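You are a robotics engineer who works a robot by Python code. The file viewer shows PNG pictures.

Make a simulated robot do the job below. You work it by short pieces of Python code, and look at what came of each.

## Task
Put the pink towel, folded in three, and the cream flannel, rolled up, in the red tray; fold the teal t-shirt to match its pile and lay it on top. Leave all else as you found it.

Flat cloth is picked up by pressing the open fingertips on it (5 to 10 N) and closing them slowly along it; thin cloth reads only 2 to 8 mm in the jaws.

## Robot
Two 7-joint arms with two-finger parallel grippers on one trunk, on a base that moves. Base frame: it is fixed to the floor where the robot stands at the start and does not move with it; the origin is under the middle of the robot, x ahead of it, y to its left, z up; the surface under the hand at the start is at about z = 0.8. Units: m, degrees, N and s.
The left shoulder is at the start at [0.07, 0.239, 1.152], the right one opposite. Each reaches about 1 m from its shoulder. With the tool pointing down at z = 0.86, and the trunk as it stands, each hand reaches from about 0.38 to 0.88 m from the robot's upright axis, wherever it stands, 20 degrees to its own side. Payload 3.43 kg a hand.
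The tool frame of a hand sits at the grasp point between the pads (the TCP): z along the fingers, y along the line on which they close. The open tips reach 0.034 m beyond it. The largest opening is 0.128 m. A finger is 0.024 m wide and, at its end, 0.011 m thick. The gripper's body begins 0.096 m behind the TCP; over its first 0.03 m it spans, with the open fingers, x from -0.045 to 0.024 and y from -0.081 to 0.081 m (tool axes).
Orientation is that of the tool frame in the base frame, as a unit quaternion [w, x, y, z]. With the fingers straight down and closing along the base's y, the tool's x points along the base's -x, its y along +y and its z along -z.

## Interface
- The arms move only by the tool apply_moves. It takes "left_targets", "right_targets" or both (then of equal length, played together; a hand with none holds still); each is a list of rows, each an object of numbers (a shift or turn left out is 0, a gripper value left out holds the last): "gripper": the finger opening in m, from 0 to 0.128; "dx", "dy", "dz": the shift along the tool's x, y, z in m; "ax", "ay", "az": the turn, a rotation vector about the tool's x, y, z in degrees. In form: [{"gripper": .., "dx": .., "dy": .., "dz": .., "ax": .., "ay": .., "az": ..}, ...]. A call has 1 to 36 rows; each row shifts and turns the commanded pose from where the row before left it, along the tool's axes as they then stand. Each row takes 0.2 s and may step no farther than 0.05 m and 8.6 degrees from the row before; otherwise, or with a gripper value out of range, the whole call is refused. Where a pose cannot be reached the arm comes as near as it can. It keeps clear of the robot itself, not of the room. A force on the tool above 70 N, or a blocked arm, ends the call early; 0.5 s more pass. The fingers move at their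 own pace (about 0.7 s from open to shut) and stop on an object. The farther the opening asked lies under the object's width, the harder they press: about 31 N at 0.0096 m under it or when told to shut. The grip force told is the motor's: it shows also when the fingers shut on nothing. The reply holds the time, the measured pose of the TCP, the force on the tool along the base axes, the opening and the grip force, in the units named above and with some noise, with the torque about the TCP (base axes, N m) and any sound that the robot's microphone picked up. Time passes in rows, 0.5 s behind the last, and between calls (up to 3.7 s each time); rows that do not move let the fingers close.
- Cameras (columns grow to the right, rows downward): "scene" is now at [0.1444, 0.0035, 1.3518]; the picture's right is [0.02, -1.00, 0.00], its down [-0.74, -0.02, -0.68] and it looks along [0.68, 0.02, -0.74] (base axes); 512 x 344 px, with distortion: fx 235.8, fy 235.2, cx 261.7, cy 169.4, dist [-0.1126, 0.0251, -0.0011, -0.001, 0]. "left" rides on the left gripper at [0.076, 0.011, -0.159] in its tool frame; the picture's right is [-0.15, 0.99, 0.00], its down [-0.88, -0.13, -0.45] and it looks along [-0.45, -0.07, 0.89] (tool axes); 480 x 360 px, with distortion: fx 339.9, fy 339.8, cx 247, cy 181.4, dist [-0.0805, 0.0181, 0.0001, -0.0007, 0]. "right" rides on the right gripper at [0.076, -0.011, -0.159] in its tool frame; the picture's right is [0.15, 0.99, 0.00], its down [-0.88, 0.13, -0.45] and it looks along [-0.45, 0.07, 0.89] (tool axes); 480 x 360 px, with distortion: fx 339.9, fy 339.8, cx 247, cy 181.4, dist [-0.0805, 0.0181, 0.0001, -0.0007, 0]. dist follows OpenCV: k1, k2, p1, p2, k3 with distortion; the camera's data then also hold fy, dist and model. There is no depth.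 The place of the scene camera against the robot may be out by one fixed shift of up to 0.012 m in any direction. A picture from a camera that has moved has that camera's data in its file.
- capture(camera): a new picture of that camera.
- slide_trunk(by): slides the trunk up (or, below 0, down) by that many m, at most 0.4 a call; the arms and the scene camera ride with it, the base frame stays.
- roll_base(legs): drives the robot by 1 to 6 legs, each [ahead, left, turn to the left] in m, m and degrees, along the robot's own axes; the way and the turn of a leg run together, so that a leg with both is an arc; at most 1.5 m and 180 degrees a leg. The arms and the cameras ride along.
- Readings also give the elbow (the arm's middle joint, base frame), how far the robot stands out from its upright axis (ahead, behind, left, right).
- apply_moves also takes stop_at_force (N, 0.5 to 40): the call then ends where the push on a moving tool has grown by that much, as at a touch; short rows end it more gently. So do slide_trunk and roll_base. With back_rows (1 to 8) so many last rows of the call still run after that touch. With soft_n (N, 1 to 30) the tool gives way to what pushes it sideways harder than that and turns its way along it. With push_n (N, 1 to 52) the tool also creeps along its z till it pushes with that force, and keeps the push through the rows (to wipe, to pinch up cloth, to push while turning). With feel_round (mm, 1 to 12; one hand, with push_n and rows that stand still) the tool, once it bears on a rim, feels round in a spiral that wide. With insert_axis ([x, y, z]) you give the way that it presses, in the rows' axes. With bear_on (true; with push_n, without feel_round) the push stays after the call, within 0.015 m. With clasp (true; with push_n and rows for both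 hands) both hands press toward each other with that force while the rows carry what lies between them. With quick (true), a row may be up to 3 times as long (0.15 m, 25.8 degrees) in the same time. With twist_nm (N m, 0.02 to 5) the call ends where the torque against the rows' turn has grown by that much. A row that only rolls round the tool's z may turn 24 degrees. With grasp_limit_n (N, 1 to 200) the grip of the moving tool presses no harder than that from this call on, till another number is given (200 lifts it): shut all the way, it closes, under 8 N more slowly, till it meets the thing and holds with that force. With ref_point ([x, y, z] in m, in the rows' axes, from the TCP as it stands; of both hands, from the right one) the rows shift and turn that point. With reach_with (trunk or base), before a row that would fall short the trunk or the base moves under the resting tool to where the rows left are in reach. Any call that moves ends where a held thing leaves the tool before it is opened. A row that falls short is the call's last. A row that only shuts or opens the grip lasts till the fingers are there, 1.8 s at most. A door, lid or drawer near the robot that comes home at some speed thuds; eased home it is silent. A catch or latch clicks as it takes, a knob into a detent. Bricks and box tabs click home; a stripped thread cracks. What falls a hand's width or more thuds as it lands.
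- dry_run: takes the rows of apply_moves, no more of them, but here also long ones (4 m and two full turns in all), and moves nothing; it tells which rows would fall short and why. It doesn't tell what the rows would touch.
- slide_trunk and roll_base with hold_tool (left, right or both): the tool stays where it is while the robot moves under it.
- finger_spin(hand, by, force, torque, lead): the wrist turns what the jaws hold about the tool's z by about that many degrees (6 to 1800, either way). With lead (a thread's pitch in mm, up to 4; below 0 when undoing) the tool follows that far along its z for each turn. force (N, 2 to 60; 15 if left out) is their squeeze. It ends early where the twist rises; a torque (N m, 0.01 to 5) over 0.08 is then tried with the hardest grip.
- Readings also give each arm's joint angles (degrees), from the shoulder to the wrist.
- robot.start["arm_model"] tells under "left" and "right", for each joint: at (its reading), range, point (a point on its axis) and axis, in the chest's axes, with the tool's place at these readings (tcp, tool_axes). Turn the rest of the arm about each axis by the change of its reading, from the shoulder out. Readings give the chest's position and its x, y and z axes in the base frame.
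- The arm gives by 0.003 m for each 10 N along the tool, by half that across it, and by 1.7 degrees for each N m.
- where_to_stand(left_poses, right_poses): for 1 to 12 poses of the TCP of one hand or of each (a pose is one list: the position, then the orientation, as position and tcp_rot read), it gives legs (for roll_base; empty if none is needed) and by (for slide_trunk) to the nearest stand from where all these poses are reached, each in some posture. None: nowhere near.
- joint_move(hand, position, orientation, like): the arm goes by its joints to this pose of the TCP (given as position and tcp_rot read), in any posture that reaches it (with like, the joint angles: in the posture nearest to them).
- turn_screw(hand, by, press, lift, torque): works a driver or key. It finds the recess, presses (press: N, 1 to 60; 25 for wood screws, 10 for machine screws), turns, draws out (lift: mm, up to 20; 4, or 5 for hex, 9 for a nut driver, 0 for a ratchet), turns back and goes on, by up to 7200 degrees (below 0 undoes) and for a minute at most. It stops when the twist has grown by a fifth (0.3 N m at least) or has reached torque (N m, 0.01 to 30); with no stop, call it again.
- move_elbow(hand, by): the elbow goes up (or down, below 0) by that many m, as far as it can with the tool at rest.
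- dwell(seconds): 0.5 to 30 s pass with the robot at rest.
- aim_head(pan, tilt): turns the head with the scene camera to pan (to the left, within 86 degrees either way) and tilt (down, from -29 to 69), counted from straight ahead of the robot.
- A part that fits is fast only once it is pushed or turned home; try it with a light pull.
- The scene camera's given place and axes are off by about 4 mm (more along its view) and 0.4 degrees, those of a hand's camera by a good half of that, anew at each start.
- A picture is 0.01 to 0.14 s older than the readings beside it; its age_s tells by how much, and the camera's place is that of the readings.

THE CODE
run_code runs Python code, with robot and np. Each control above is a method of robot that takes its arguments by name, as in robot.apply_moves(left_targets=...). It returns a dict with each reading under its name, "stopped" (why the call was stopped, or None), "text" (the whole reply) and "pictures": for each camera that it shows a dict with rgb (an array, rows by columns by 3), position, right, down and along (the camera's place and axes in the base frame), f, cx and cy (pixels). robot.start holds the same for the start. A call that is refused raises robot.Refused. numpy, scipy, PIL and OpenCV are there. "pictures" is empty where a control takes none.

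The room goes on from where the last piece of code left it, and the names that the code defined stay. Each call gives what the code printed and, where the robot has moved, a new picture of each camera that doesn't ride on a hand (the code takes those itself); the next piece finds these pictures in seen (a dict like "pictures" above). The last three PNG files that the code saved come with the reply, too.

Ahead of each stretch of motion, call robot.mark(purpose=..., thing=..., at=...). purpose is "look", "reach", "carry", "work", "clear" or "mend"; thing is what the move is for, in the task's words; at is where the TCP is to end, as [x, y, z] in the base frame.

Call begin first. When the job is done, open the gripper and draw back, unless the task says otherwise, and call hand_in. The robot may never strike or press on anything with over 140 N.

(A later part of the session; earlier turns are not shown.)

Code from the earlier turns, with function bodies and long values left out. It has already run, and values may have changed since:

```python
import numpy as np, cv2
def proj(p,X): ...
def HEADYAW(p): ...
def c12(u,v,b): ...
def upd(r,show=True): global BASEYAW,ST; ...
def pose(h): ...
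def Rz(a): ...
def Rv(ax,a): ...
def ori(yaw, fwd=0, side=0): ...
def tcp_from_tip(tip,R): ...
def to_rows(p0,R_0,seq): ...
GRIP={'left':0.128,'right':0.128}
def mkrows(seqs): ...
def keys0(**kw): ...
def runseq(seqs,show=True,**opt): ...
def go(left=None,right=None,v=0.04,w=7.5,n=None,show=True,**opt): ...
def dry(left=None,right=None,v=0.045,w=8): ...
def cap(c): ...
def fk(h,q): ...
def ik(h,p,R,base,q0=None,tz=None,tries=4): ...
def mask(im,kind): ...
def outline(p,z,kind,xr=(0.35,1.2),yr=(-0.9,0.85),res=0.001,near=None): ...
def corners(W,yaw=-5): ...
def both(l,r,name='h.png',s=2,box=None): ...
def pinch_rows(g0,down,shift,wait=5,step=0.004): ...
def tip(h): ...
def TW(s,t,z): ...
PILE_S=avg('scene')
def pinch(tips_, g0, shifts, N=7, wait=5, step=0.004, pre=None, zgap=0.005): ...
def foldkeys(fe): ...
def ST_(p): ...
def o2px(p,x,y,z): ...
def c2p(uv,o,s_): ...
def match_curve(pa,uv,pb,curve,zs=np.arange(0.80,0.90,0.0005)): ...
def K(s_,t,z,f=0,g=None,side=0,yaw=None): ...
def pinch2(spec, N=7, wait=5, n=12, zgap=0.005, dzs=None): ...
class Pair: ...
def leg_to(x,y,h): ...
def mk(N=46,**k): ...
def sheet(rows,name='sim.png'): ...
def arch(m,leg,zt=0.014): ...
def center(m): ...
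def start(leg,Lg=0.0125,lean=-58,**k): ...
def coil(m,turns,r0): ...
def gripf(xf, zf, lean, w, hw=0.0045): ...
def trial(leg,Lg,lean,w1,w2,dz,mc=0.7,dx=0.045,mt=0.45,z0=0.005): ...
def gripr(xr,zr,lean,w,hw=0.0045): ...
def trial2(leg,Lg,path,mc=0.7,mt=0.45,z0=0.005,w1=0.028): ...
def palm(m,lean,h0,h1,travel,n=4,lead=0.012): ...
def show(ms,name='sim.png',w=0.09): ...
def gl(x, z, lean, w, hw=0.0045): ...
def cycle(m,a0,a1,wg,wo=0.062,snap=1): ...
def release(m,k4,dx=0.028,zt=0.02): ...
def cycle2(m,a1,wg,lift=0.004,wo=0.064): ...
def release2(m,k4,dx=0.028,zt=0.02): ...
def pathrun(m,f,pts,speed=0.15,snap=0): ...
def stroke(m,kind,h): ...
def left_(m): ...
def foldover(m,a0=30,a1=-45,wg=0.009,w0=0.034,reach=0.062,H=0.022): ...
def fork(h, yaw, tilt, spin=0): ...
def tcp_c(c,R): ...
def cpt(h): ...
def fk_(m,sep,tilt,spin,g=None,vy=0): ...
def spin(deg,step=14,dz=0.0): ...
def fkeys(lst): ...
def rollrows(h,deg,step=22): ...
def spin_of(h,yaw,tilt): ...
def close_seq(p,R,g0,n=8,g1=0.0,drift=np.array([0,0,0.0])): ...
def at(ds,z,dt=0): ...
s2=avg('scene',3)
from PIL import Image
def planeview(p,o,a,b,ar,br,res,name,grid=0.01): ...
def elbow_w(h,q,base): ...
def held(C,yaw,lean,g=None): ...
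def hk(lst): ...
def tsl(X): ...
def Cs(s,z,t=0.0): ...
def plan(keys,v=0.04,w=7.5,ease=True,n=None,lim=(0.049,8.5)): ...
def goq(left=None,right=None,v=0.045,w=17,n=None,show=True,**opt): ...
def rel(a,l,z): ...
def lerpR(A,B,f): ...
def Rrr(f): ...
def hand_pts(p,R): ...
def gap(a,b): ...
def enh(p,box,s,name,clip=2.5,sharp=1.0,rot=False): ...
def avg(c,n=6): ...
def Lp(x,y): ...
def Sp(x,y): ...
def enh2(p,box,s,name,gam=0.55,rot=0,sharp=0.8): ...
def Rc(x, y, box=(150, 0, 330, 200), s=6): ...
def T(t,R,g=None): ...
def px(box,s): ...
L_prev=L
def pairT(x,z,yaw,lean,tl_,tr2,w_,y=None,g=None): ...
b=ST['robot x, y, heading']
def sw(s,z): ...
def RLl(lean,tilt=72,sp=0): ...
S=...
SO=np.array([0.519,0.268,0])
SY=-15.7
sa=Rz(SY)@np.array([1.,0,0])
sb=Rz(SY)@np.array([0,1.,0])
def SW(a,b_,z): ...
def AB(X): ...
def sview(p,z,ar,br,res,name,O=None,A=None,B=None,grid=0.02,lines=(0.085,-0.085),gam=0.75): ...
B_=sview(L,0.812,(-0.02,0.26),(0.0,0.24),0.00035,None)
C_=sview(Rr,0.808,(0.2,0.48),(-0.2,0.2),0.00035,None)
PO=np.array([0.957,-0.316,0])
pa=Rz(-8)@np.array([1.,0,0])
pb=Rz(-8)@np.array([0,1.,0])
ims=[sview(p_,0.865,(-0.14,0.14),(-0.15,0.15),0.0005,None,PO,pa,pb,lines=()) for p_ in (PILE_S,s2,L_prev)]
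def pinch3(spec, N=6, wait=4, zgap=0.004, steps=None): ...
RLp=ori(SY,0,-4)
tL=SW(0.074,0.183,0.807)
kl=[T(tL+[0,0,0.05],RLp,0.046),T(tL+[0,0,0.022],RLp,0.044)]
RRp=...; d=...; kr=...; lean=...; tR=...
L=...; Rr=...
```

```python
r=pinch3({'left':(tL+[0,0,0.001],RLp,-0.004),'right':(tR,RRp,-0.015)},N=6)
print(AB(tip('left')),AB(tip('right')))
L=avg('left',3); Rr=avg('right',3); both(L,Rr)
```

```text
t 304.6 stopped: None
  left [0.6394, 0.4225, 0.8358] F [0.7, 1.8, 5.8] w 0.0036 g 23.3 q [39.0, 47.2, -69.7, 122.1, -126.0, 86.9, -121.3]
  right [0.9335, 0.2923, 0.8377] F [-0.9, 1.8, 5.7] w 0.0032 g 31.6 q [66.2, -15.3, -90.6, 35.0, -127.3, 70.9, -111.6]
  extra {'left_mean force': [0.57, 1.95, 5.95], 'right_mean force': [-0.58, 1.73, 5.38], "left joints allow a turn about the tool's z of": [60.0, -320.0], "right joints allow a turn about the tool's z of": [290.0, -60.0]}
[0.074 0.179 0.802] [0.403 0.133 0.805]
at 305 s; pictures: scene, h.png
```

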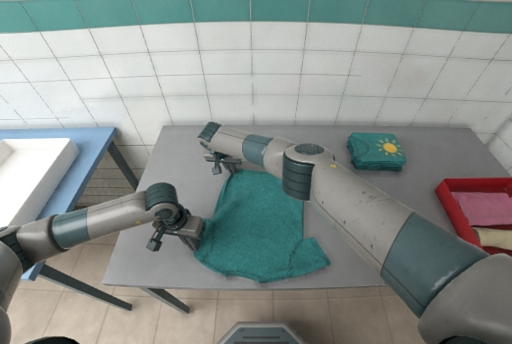

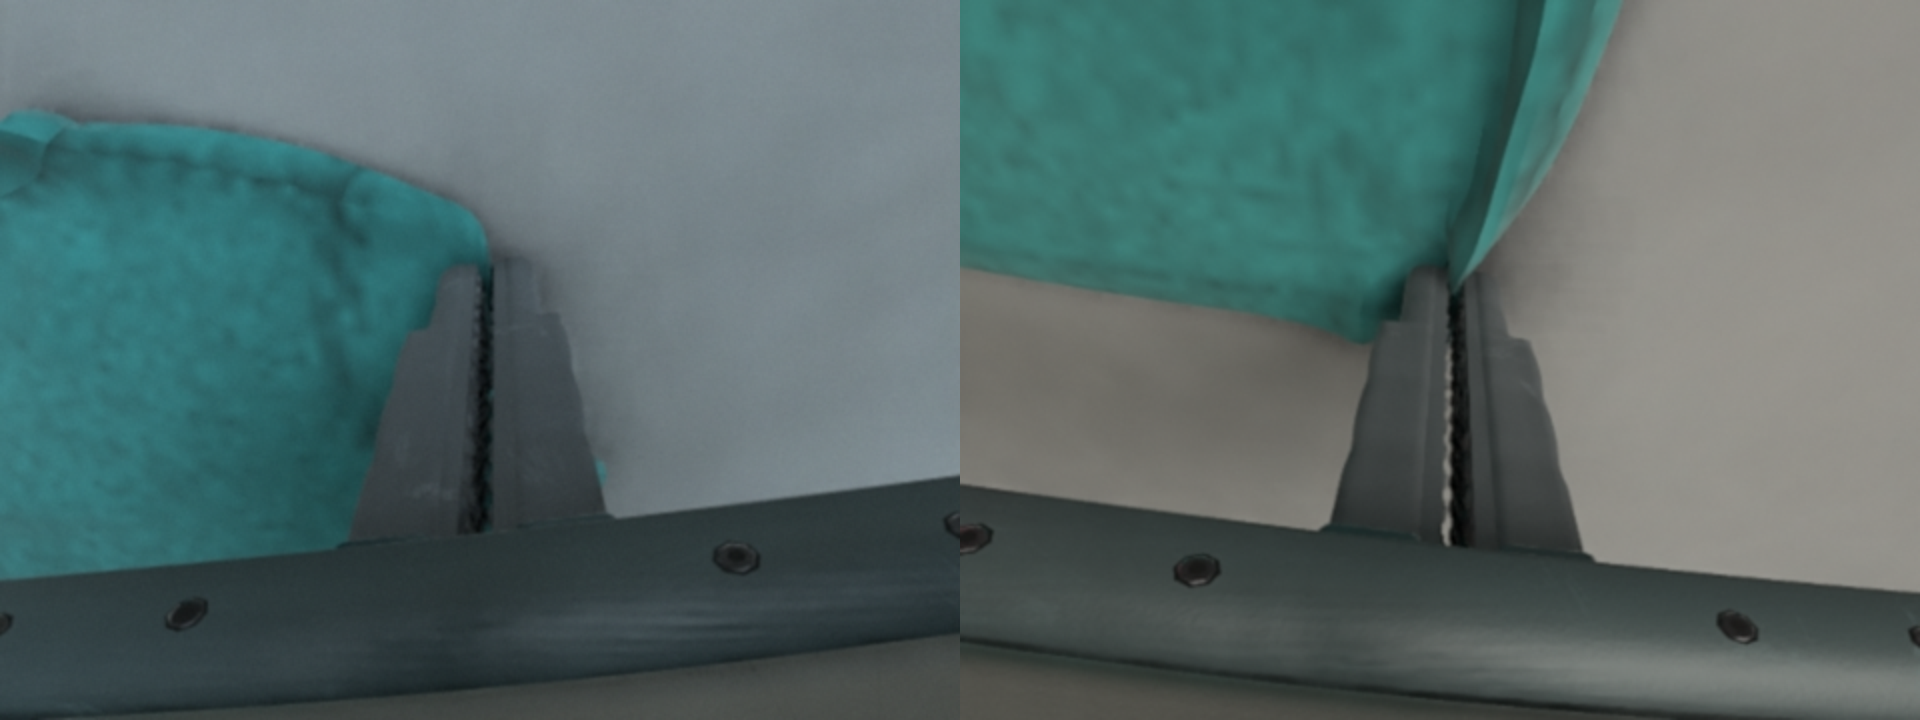

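```python
S=avg('scene',5); sview(S,0.808,(-0.04,0.46),(-0.28,0.26),0.0005,'o.png');
def arc(a0,a1,b0,b1,zend,hf,Rs_,n=6,z0=0.806):
    ks=[]
    for i in range(1,n+1):
        f=i/n; th=np.pi*f; c=(b0+b1)/2; r_=(b0-b1)/2
        ks.append(T(SW(a0+(a1-a0)*f,c+r_*np.cos(th),z0+(zend-z0)*f+hf*abs(r_)*np.sin(th)),Rs_(f)))
    return ks
kl=arc(0.074,0.072,0.179,0.012,0.835,0.85,lambda f:ori(SY,0,-4+24*f))
kr=arc(0.403,0.405,0.133,0.052,0.832,1.0,lambda f:ori(SY,18-6*f,-4+29*f))
d=dry(left=kl,right=kr); sq=plan(keys0(left=kl,right=kr),0.02,5); print(len(sq['left']),min(gap(a_,b_) for a_,b_ in zip(sq['left'],sq['right'])))
print([round(np.linalg.norm(a_[0]+0.034*a_[1][:,2]-b_[0]-0.034*b_[1][:,2]),3) for a_,b_ in zip(kl,kr)],np.linalg.norm(tip('left')-tip('right')))
```

```text
6 rows: every row is in reach
15 0.1305202531452374
[np.float64(0.332), np.float64(0.332), np.float64(0.333), np.float64(0.333), np.float64(0.335), np.float64(0.335)] 0.33195678958419583
at 305 s; pictures: scene, o.png
```

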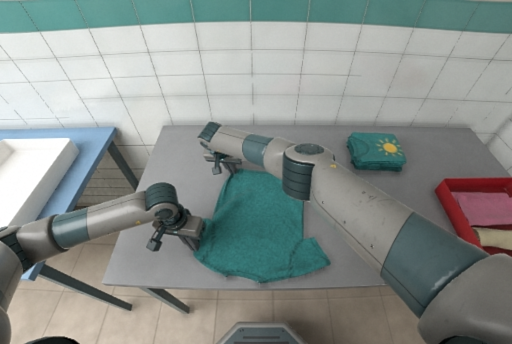

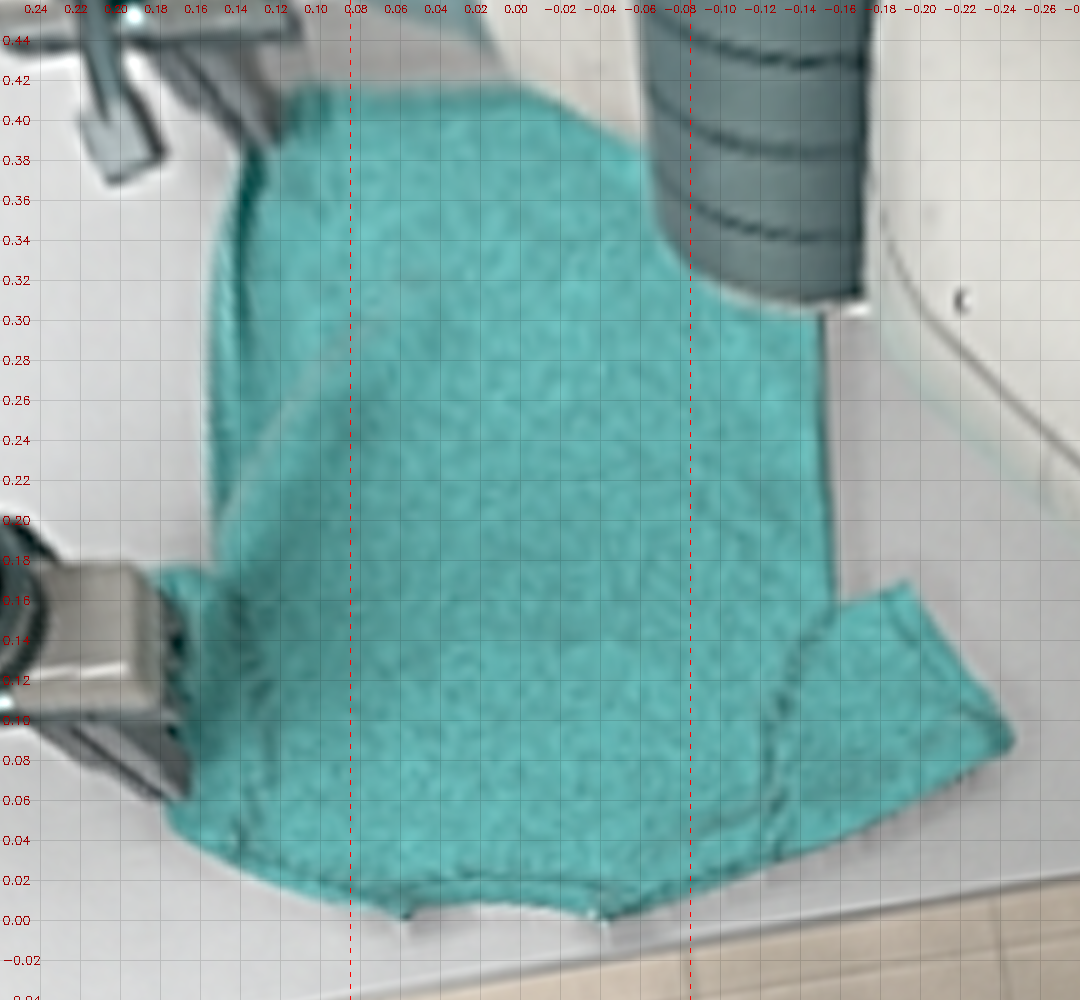

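```python
robot.mark(purpose='work',thing='teal t-shirt',at=[float(v) for v in kl[-1][0]])
r=runseq(sq)
S=avg('scene',5); sview(S,0.812,(-0.04,0.46),(-0.28,0.26),0.0005,'o.png',lines=(0.09,-0.08));
L=avg('left',3); Rr=avg('right',3); both(L,Rr)
```

```text
t 309.1 stopped: None
  left [0.5884, 0.2478, 0.8636] F [0.4, 0.6, -0.5] w 0.0034 g 22.9 q [70.4, 7.9, -110.3, 113.3, -113.3, 97.8, -77.8]
  right [0.9125, 0.1947, 0.8592] F [1.2, 1.9, 1.4] w 0.0032 g 31.2 q [60.8, 16.3, -79.5, 72.0, -116.6, 55.1, -118.3]
  extra {"left joints allow a turn about the tool's z of": [100.0, -260.0], "right joints allow a turn about the tool's z of": [330.0, -60.0]}
at 309 s; pictures: scene, o.png, h.png
```

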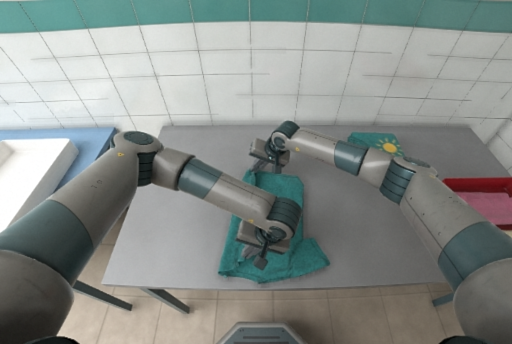

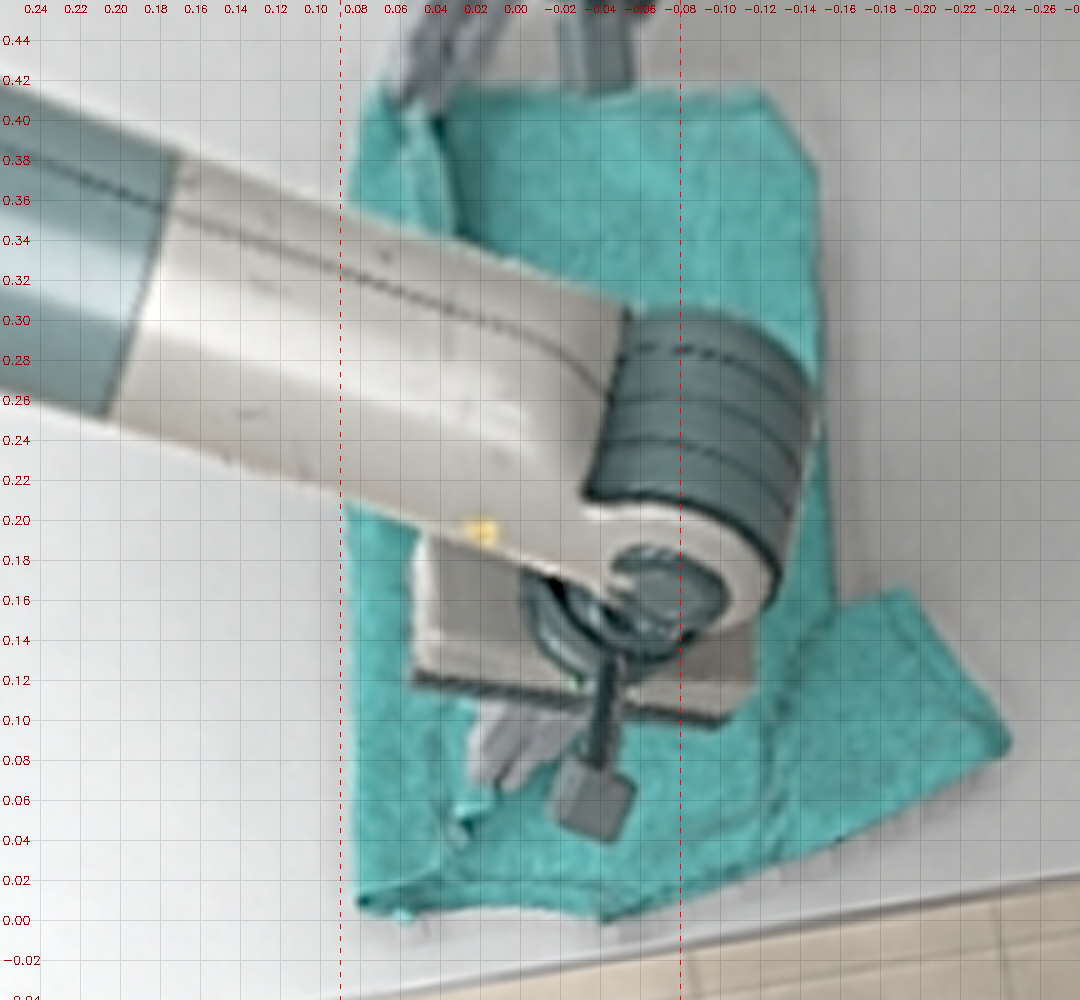

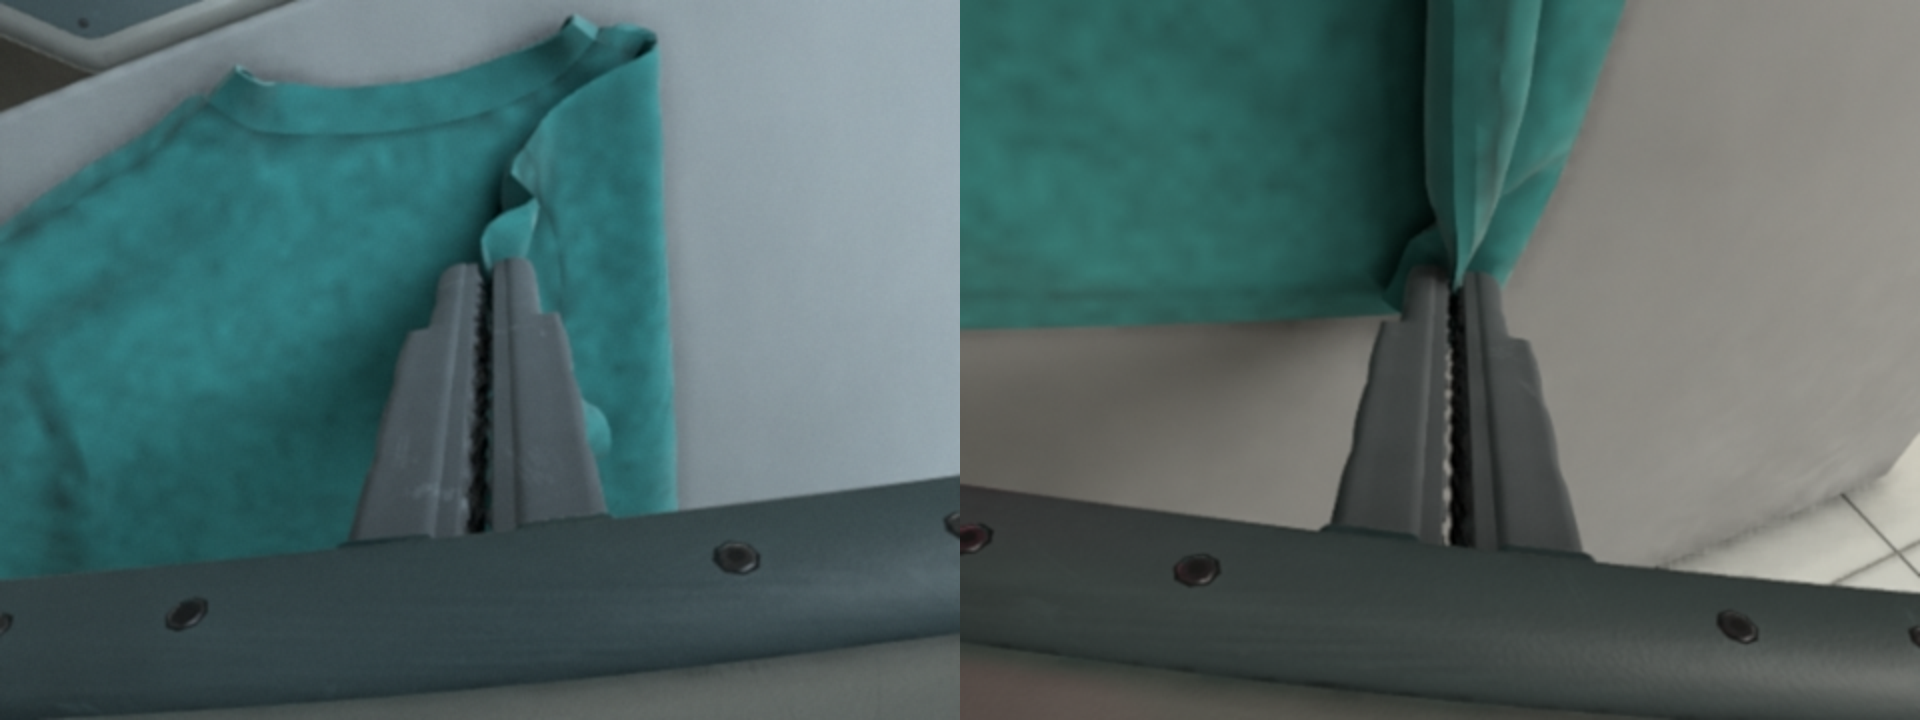

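```python
RLq=ori(SY,0,20); RRq=ori(SY,12,25)
def relseq(a,b_,R,sgn,z=0.819):
    return [T(SW(a,b_,z+0.007),R),T(SW(a,b_,z),R),T(SW(a,b_-sgn*0.005,z+0.001),R,0.013),T(SW(a,b_-sgn*0.013,z+0.003),R,0.024),T(SW(a,b_-sgn*0.026,z+0.004),R),T(SW(a,b_-sgn*0.042,z+0.008),R),T(SW(a,b_-sgn*0.058,z+0.022),R)]
sl=relseq(0.072,0.017,RLq,1); sr=relseq(0.405,0.053,RRq,1,0.822)
RLn=ori(SY,0,0); RRn=ori(SY,8,4)
keys={'left':[sl[-1][:2]+(0.024,),T(SW(0.075,-0.10,0.885),lerpR(RLq,RLn,0.5),0.035),T(SW(0.08,-0.19,0.89),RLn,0.044)],
      'right':[sr[-1][:2]+(0.024,),T(SW(0.40,-0.06,0.88),lerpR(RRq,RRn,0.5),0.035),T(SW(0.395,-0.135,0.885),RRn,0.044)]}
g_=dict(GRIP); GRIP['left']=GRIP['right']=0.024
sq=plan(keys,0.035,7); GRIP.update(g_)
sq['left']=sl+sq['left']; sq['right']=sr+sq['right']
print(len(sq['left']),min(gap(a_,b_) for a_,b_ in zip(sq['left'],sq['right'])))
d=robot.dry_run(**mkrows(sq)); print(d['text'])
if 'every row' in d['text']:
    robot.mark(purpose='reach',thing='teal t-shirt',at=[float(v) for v in SW(0.08,-0.22,0.84)])
    r=runseq(sq)
    S=avg('scene',5); sview(S,0.812,(-0.04,0.46),(-0.28,0.26),0.0005,'o.png',lines=(0.09,-0.08));
    L=avg('left',3); Rr=avg('right',3); both(L,Rr)
```

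```text
13 0.14181929276548996
every row is in reach
t 312.3 stopped: None
  left [0.5455, 0.0629, 0.9232] F [0.0, 1.1, -0.3] w 0.0444 g 0.1 q [69.4, -5.1, -97.9, 105.8, -111.5, 90.4, -77.1]
  right [0.8577, 0.0301, 0.9189] F [0.5, 0.7, 0.0] w 0.0444 g 0.0 q [70.0, 29.9, -84.3, 86.5, -112.7, 77.7, -113.4]
  extra {"left joints allow a turn about the tool's z of": [100.0, -260.0], "right joints allow a turn about the tool's z of": [310.0, -60.0]}
at 312 s; pictures: scene, o.png, h.png
```

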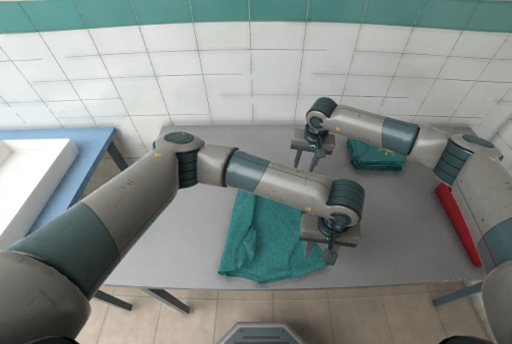

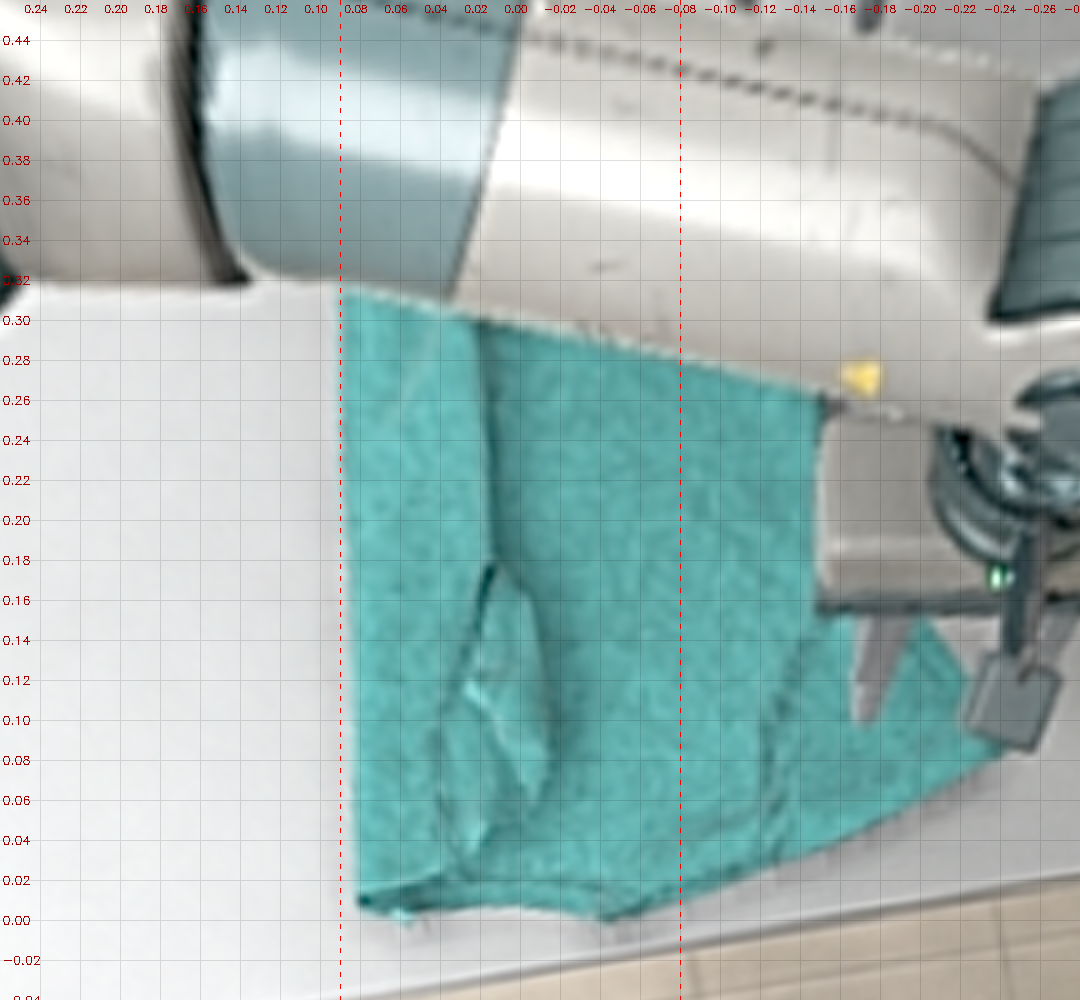

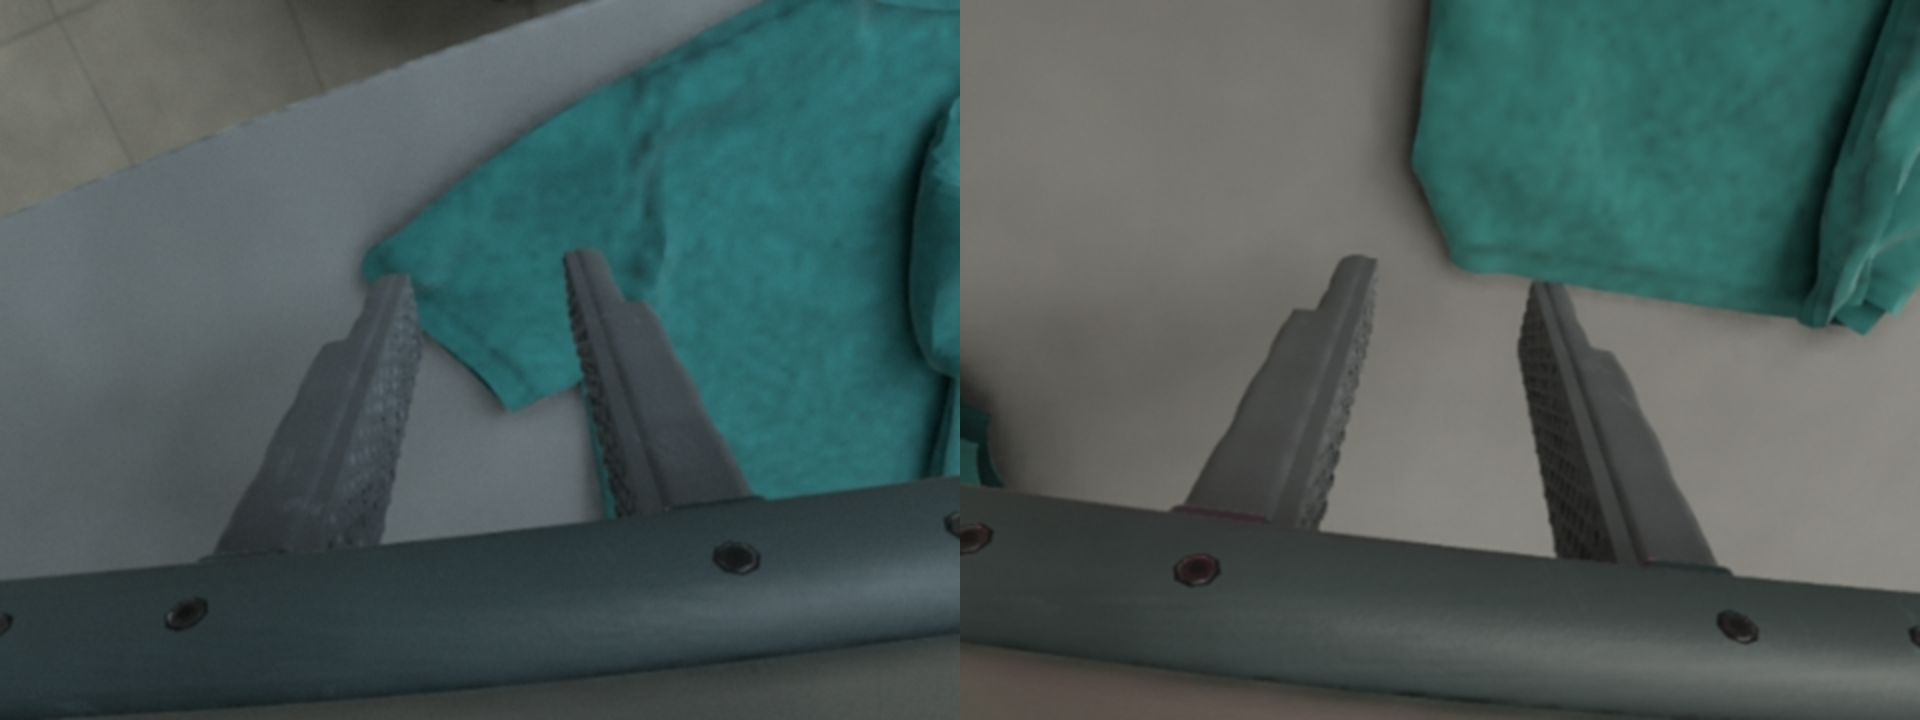

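```python
L=avg('left',6); Rr=avg('right',6)
B_=sview(L,0.808,(-0.02,0.26),(-0.28,0.0),0.00035,None,lines=(0.09,-0.08)); C_=sview(Rr,0.81,(0.2,0.48),(-0.2,0.12),0.00035,None,lines=(0.09,-0.08))
Image.fromarray(np.hstack([B_[:798],C_[:798]])).save('c.png')
enh2(Rr,(380,0,480,180),6,'d.png',gam=0.8,rot=2)
```

```text
at 312 s; pictures: c.png, d.png
```

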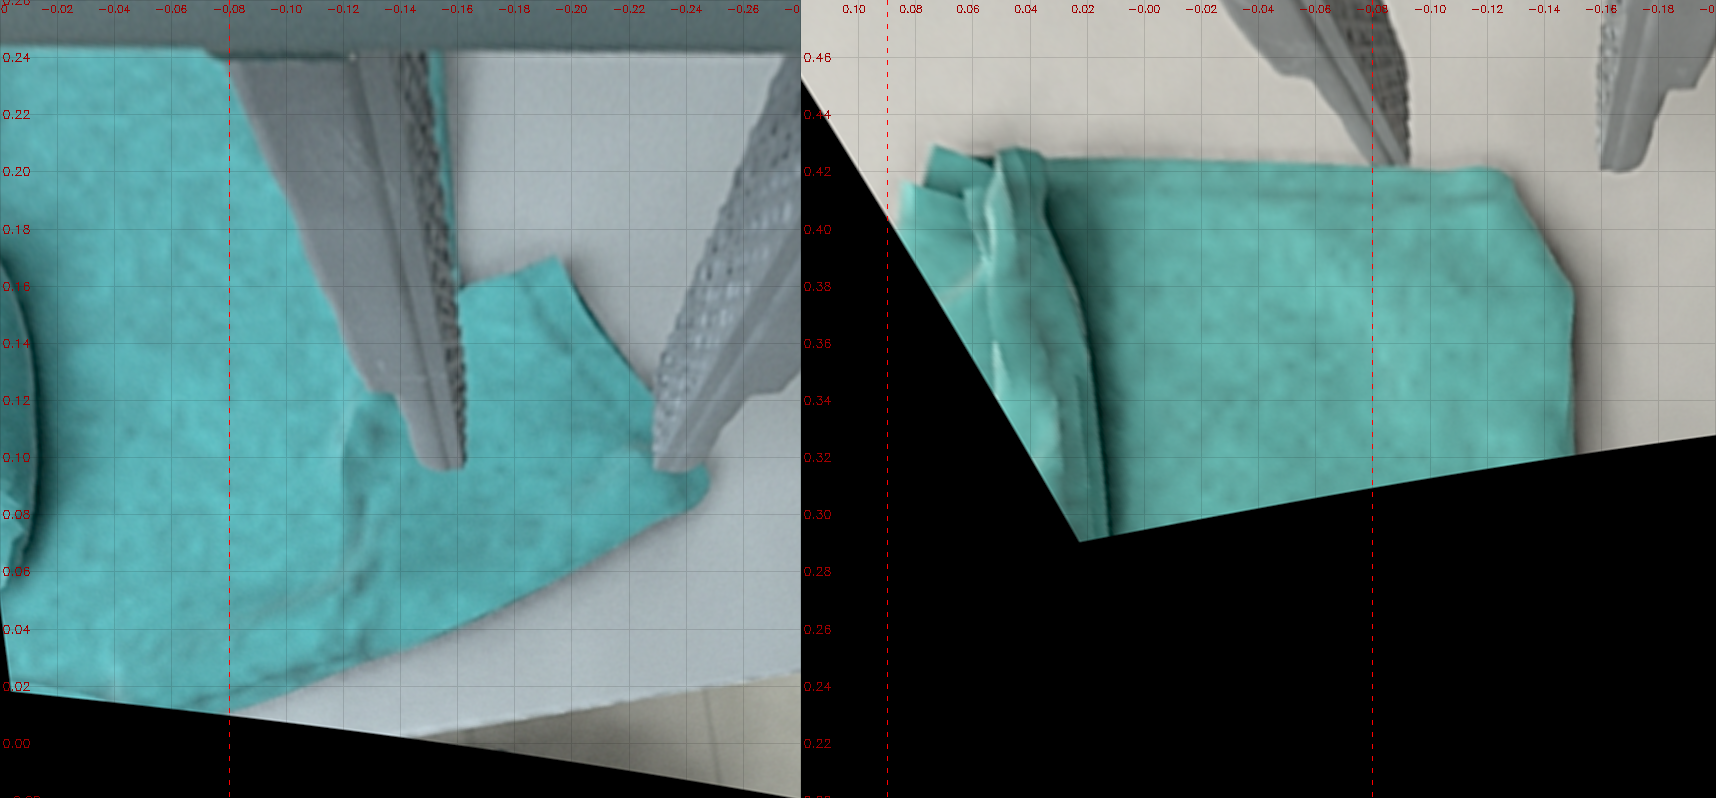

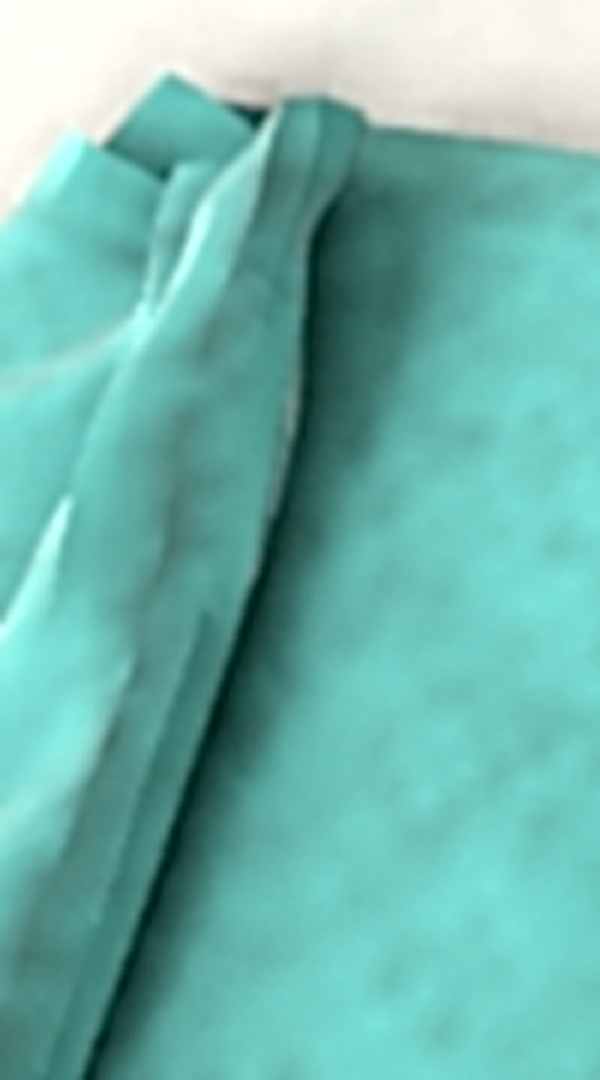

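```python
RLp=ori(SY,0,4); RRp=ori(SY,6,4)
tL=SW(0.086,-0.233,0.806); tR=SW(0.385,-0.136,0.8075)
kl=[T(tL+[0,0,0.02],RLp,0.044)]; kr=[T(tR+[0,0,0.02],RRp,0.044)]
d=dry(left=kl+[T(tL+[0,0,-0.004],RLp)],right=kr+[T(tR+[0,0,-0.004],RRp)])
if 'every row' in d['text']:
    robot.mark(purpose='reach',thing='teal t-shirt',at=[float(v) for v in tcp_from_tip(tL,RLp)])
    r=go(left=kl,right=kr,show=False)
    r=pinch3({'left':(tL,RLp,0.017),'right':(tR,RRp,0.015)},N=6)
    print(AB(tip('left')),AB(tip('right')))
    L=avg('left',3); Rr=avg('right',3); both(L,Rr)
    S=avg('scene',5); sview(S,0.812,(-0.04,0.46),(-0.28,0.26),0.0005,'o.png',lines=(0.09,-0.08));
```

```text
3 rows: every row is in reach
t 317.0 stopped: None
  left [0.542, 0.034, 0.8359] F [-0.4, -0.4, 5.2] w 0.003 g 30.8 q [63.8, -11.0, -105.3, 91.6, -116.0, 85.6, -81.4]
  right [0.8544, 0.0457, 0.8378] F [-0.5, -0.4, 4.9] w 0.0028 g 31.1 q [64.6, 25.4, -86.5, 77.9, -115.0, 72.0, -115.8]
  extra {'left_mean force': [-0.4, -0.45, 5.59], 'right_mean force': [-0.58, -0.74, 5.26], "left joints allow a turn about the tool's z of": [90.0, -190.0], "right joints allow a turn about the tool's z of": [270.0, -60.0]}
[ 0.086 -0.217  0.802] [ 0.386 -0.121  0.804]
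at 317 s; pictures: scene, h.png, o.png
```

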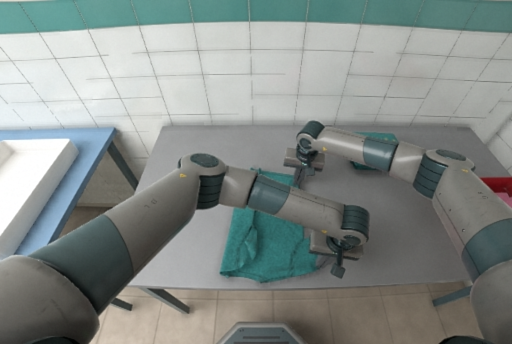

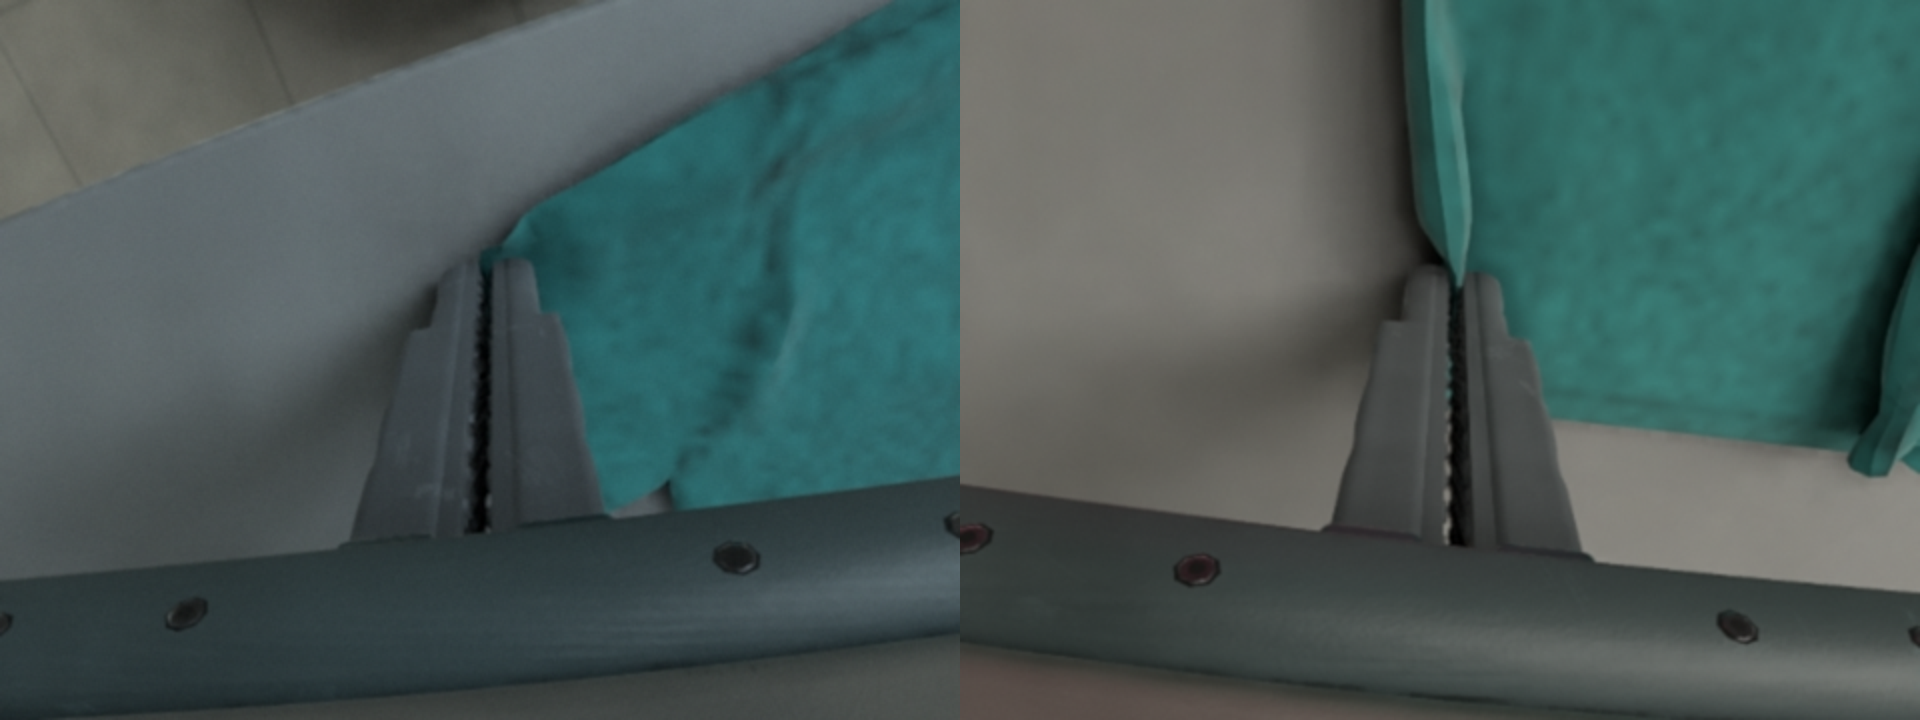

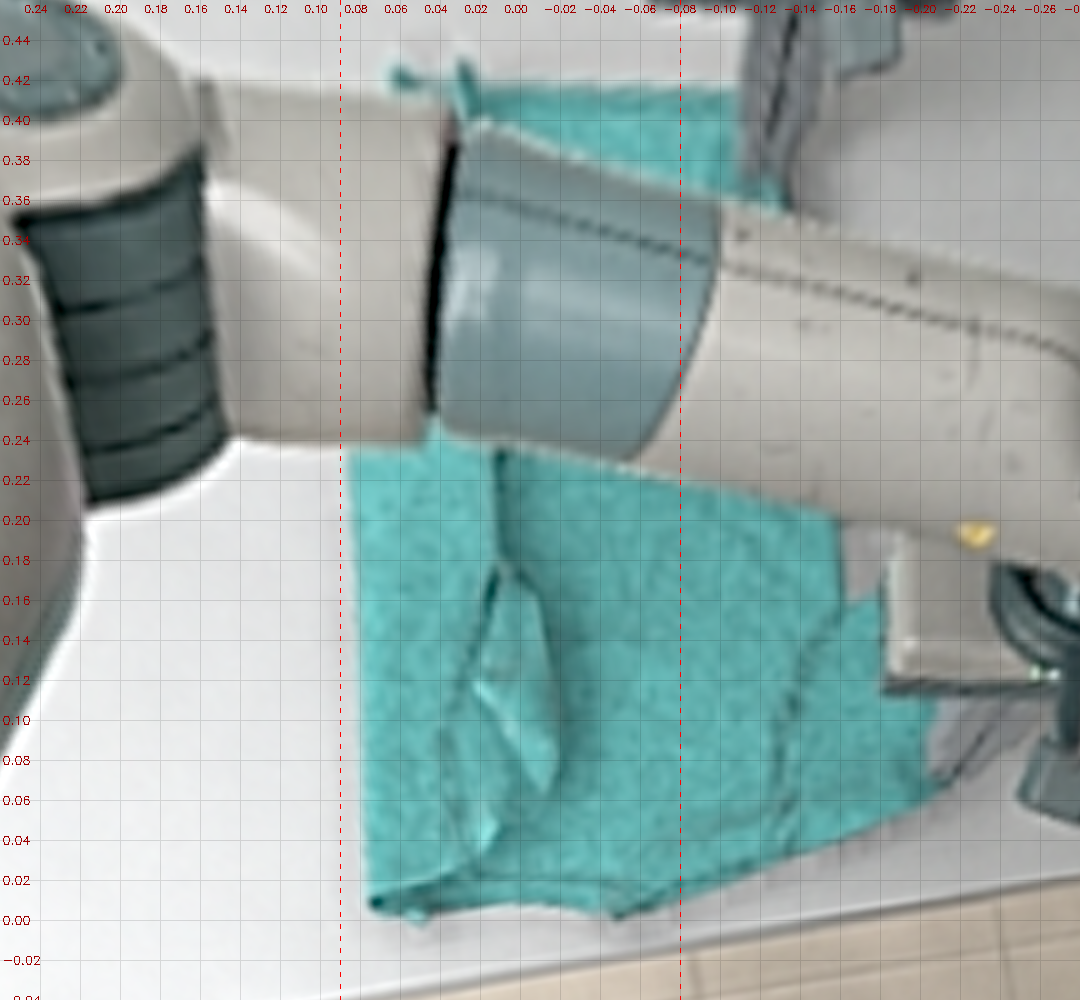

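```python
kl=arc(0.086,0.084,-0.217,0.018,0.842,0.85,lambda f:ori(SY,0,4-34*f))
kr=arc(0.386,0.388,-0.121,-0.056,0.829,1.0,lambda f:ori(SY,6+4*f,4-29*f))
d=dry(left=kl,right=kr); sq=plan(keys0(left=kl,right=kr),0.024,5); print(len(sq['left']),min(gap(a_,b_) for a_,b_ in zip(sq['left'],sq['right'])))
print([round(np.linalg.norm(a_[0]+0.034*a_[1][:,2]-b_[0]-0.034*b_[1][:,2]),3) for a_,b_ in zip(kl,kr)],np.linalg.norm(tip('left')-tip('right')))
if 'every row' in d['text']:
    robot.mark(purpose='work',thing='teal t-shirt',at=[float(v) for v in kl[-1][0]])
    r=runseq(sq)
    S=avg('scene',5); sview(S,0.812,(-0.04,0.46),(-0.28,0.26),0.0005,'o.png',lines=(0.083,-0.087));
    L=avg('left',3); Rr=avg('right',3); both(L,Rr)
```

```text
8 rows: every row is in reach
17 0.1310141159958281
[np.float64(0.314), np.float64(0.312), np.float64(0.311), np.float64(0.312), np.float64(0.313), np.float64(0.313)] 0.3158067201510698
t 321.8 stopped: None
  left [0.6102, 0.2804, 0.8694] F [0.1, 0.6, 0.7] w 0.0028 g 30.9 q [58.2, 42.9, -94.2, 121.4, -113.2, 52.6, -111.8]
  right [0.8755, 0.1253, 0.8574] F [-1.5, -1.4, -0.5] w 0.0028 g 31.5 q [70.3, 0.1, -97.7, 55.2, -120.3, 92.8, -107.6]
  extra {"left joints allow a turn about the tool's z of": [110.0, -320.0], "right joints allow a turn about the tool's z of": [290.0, -60.0]}
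at 322 s; pictures: scene, o.png, h.png
```

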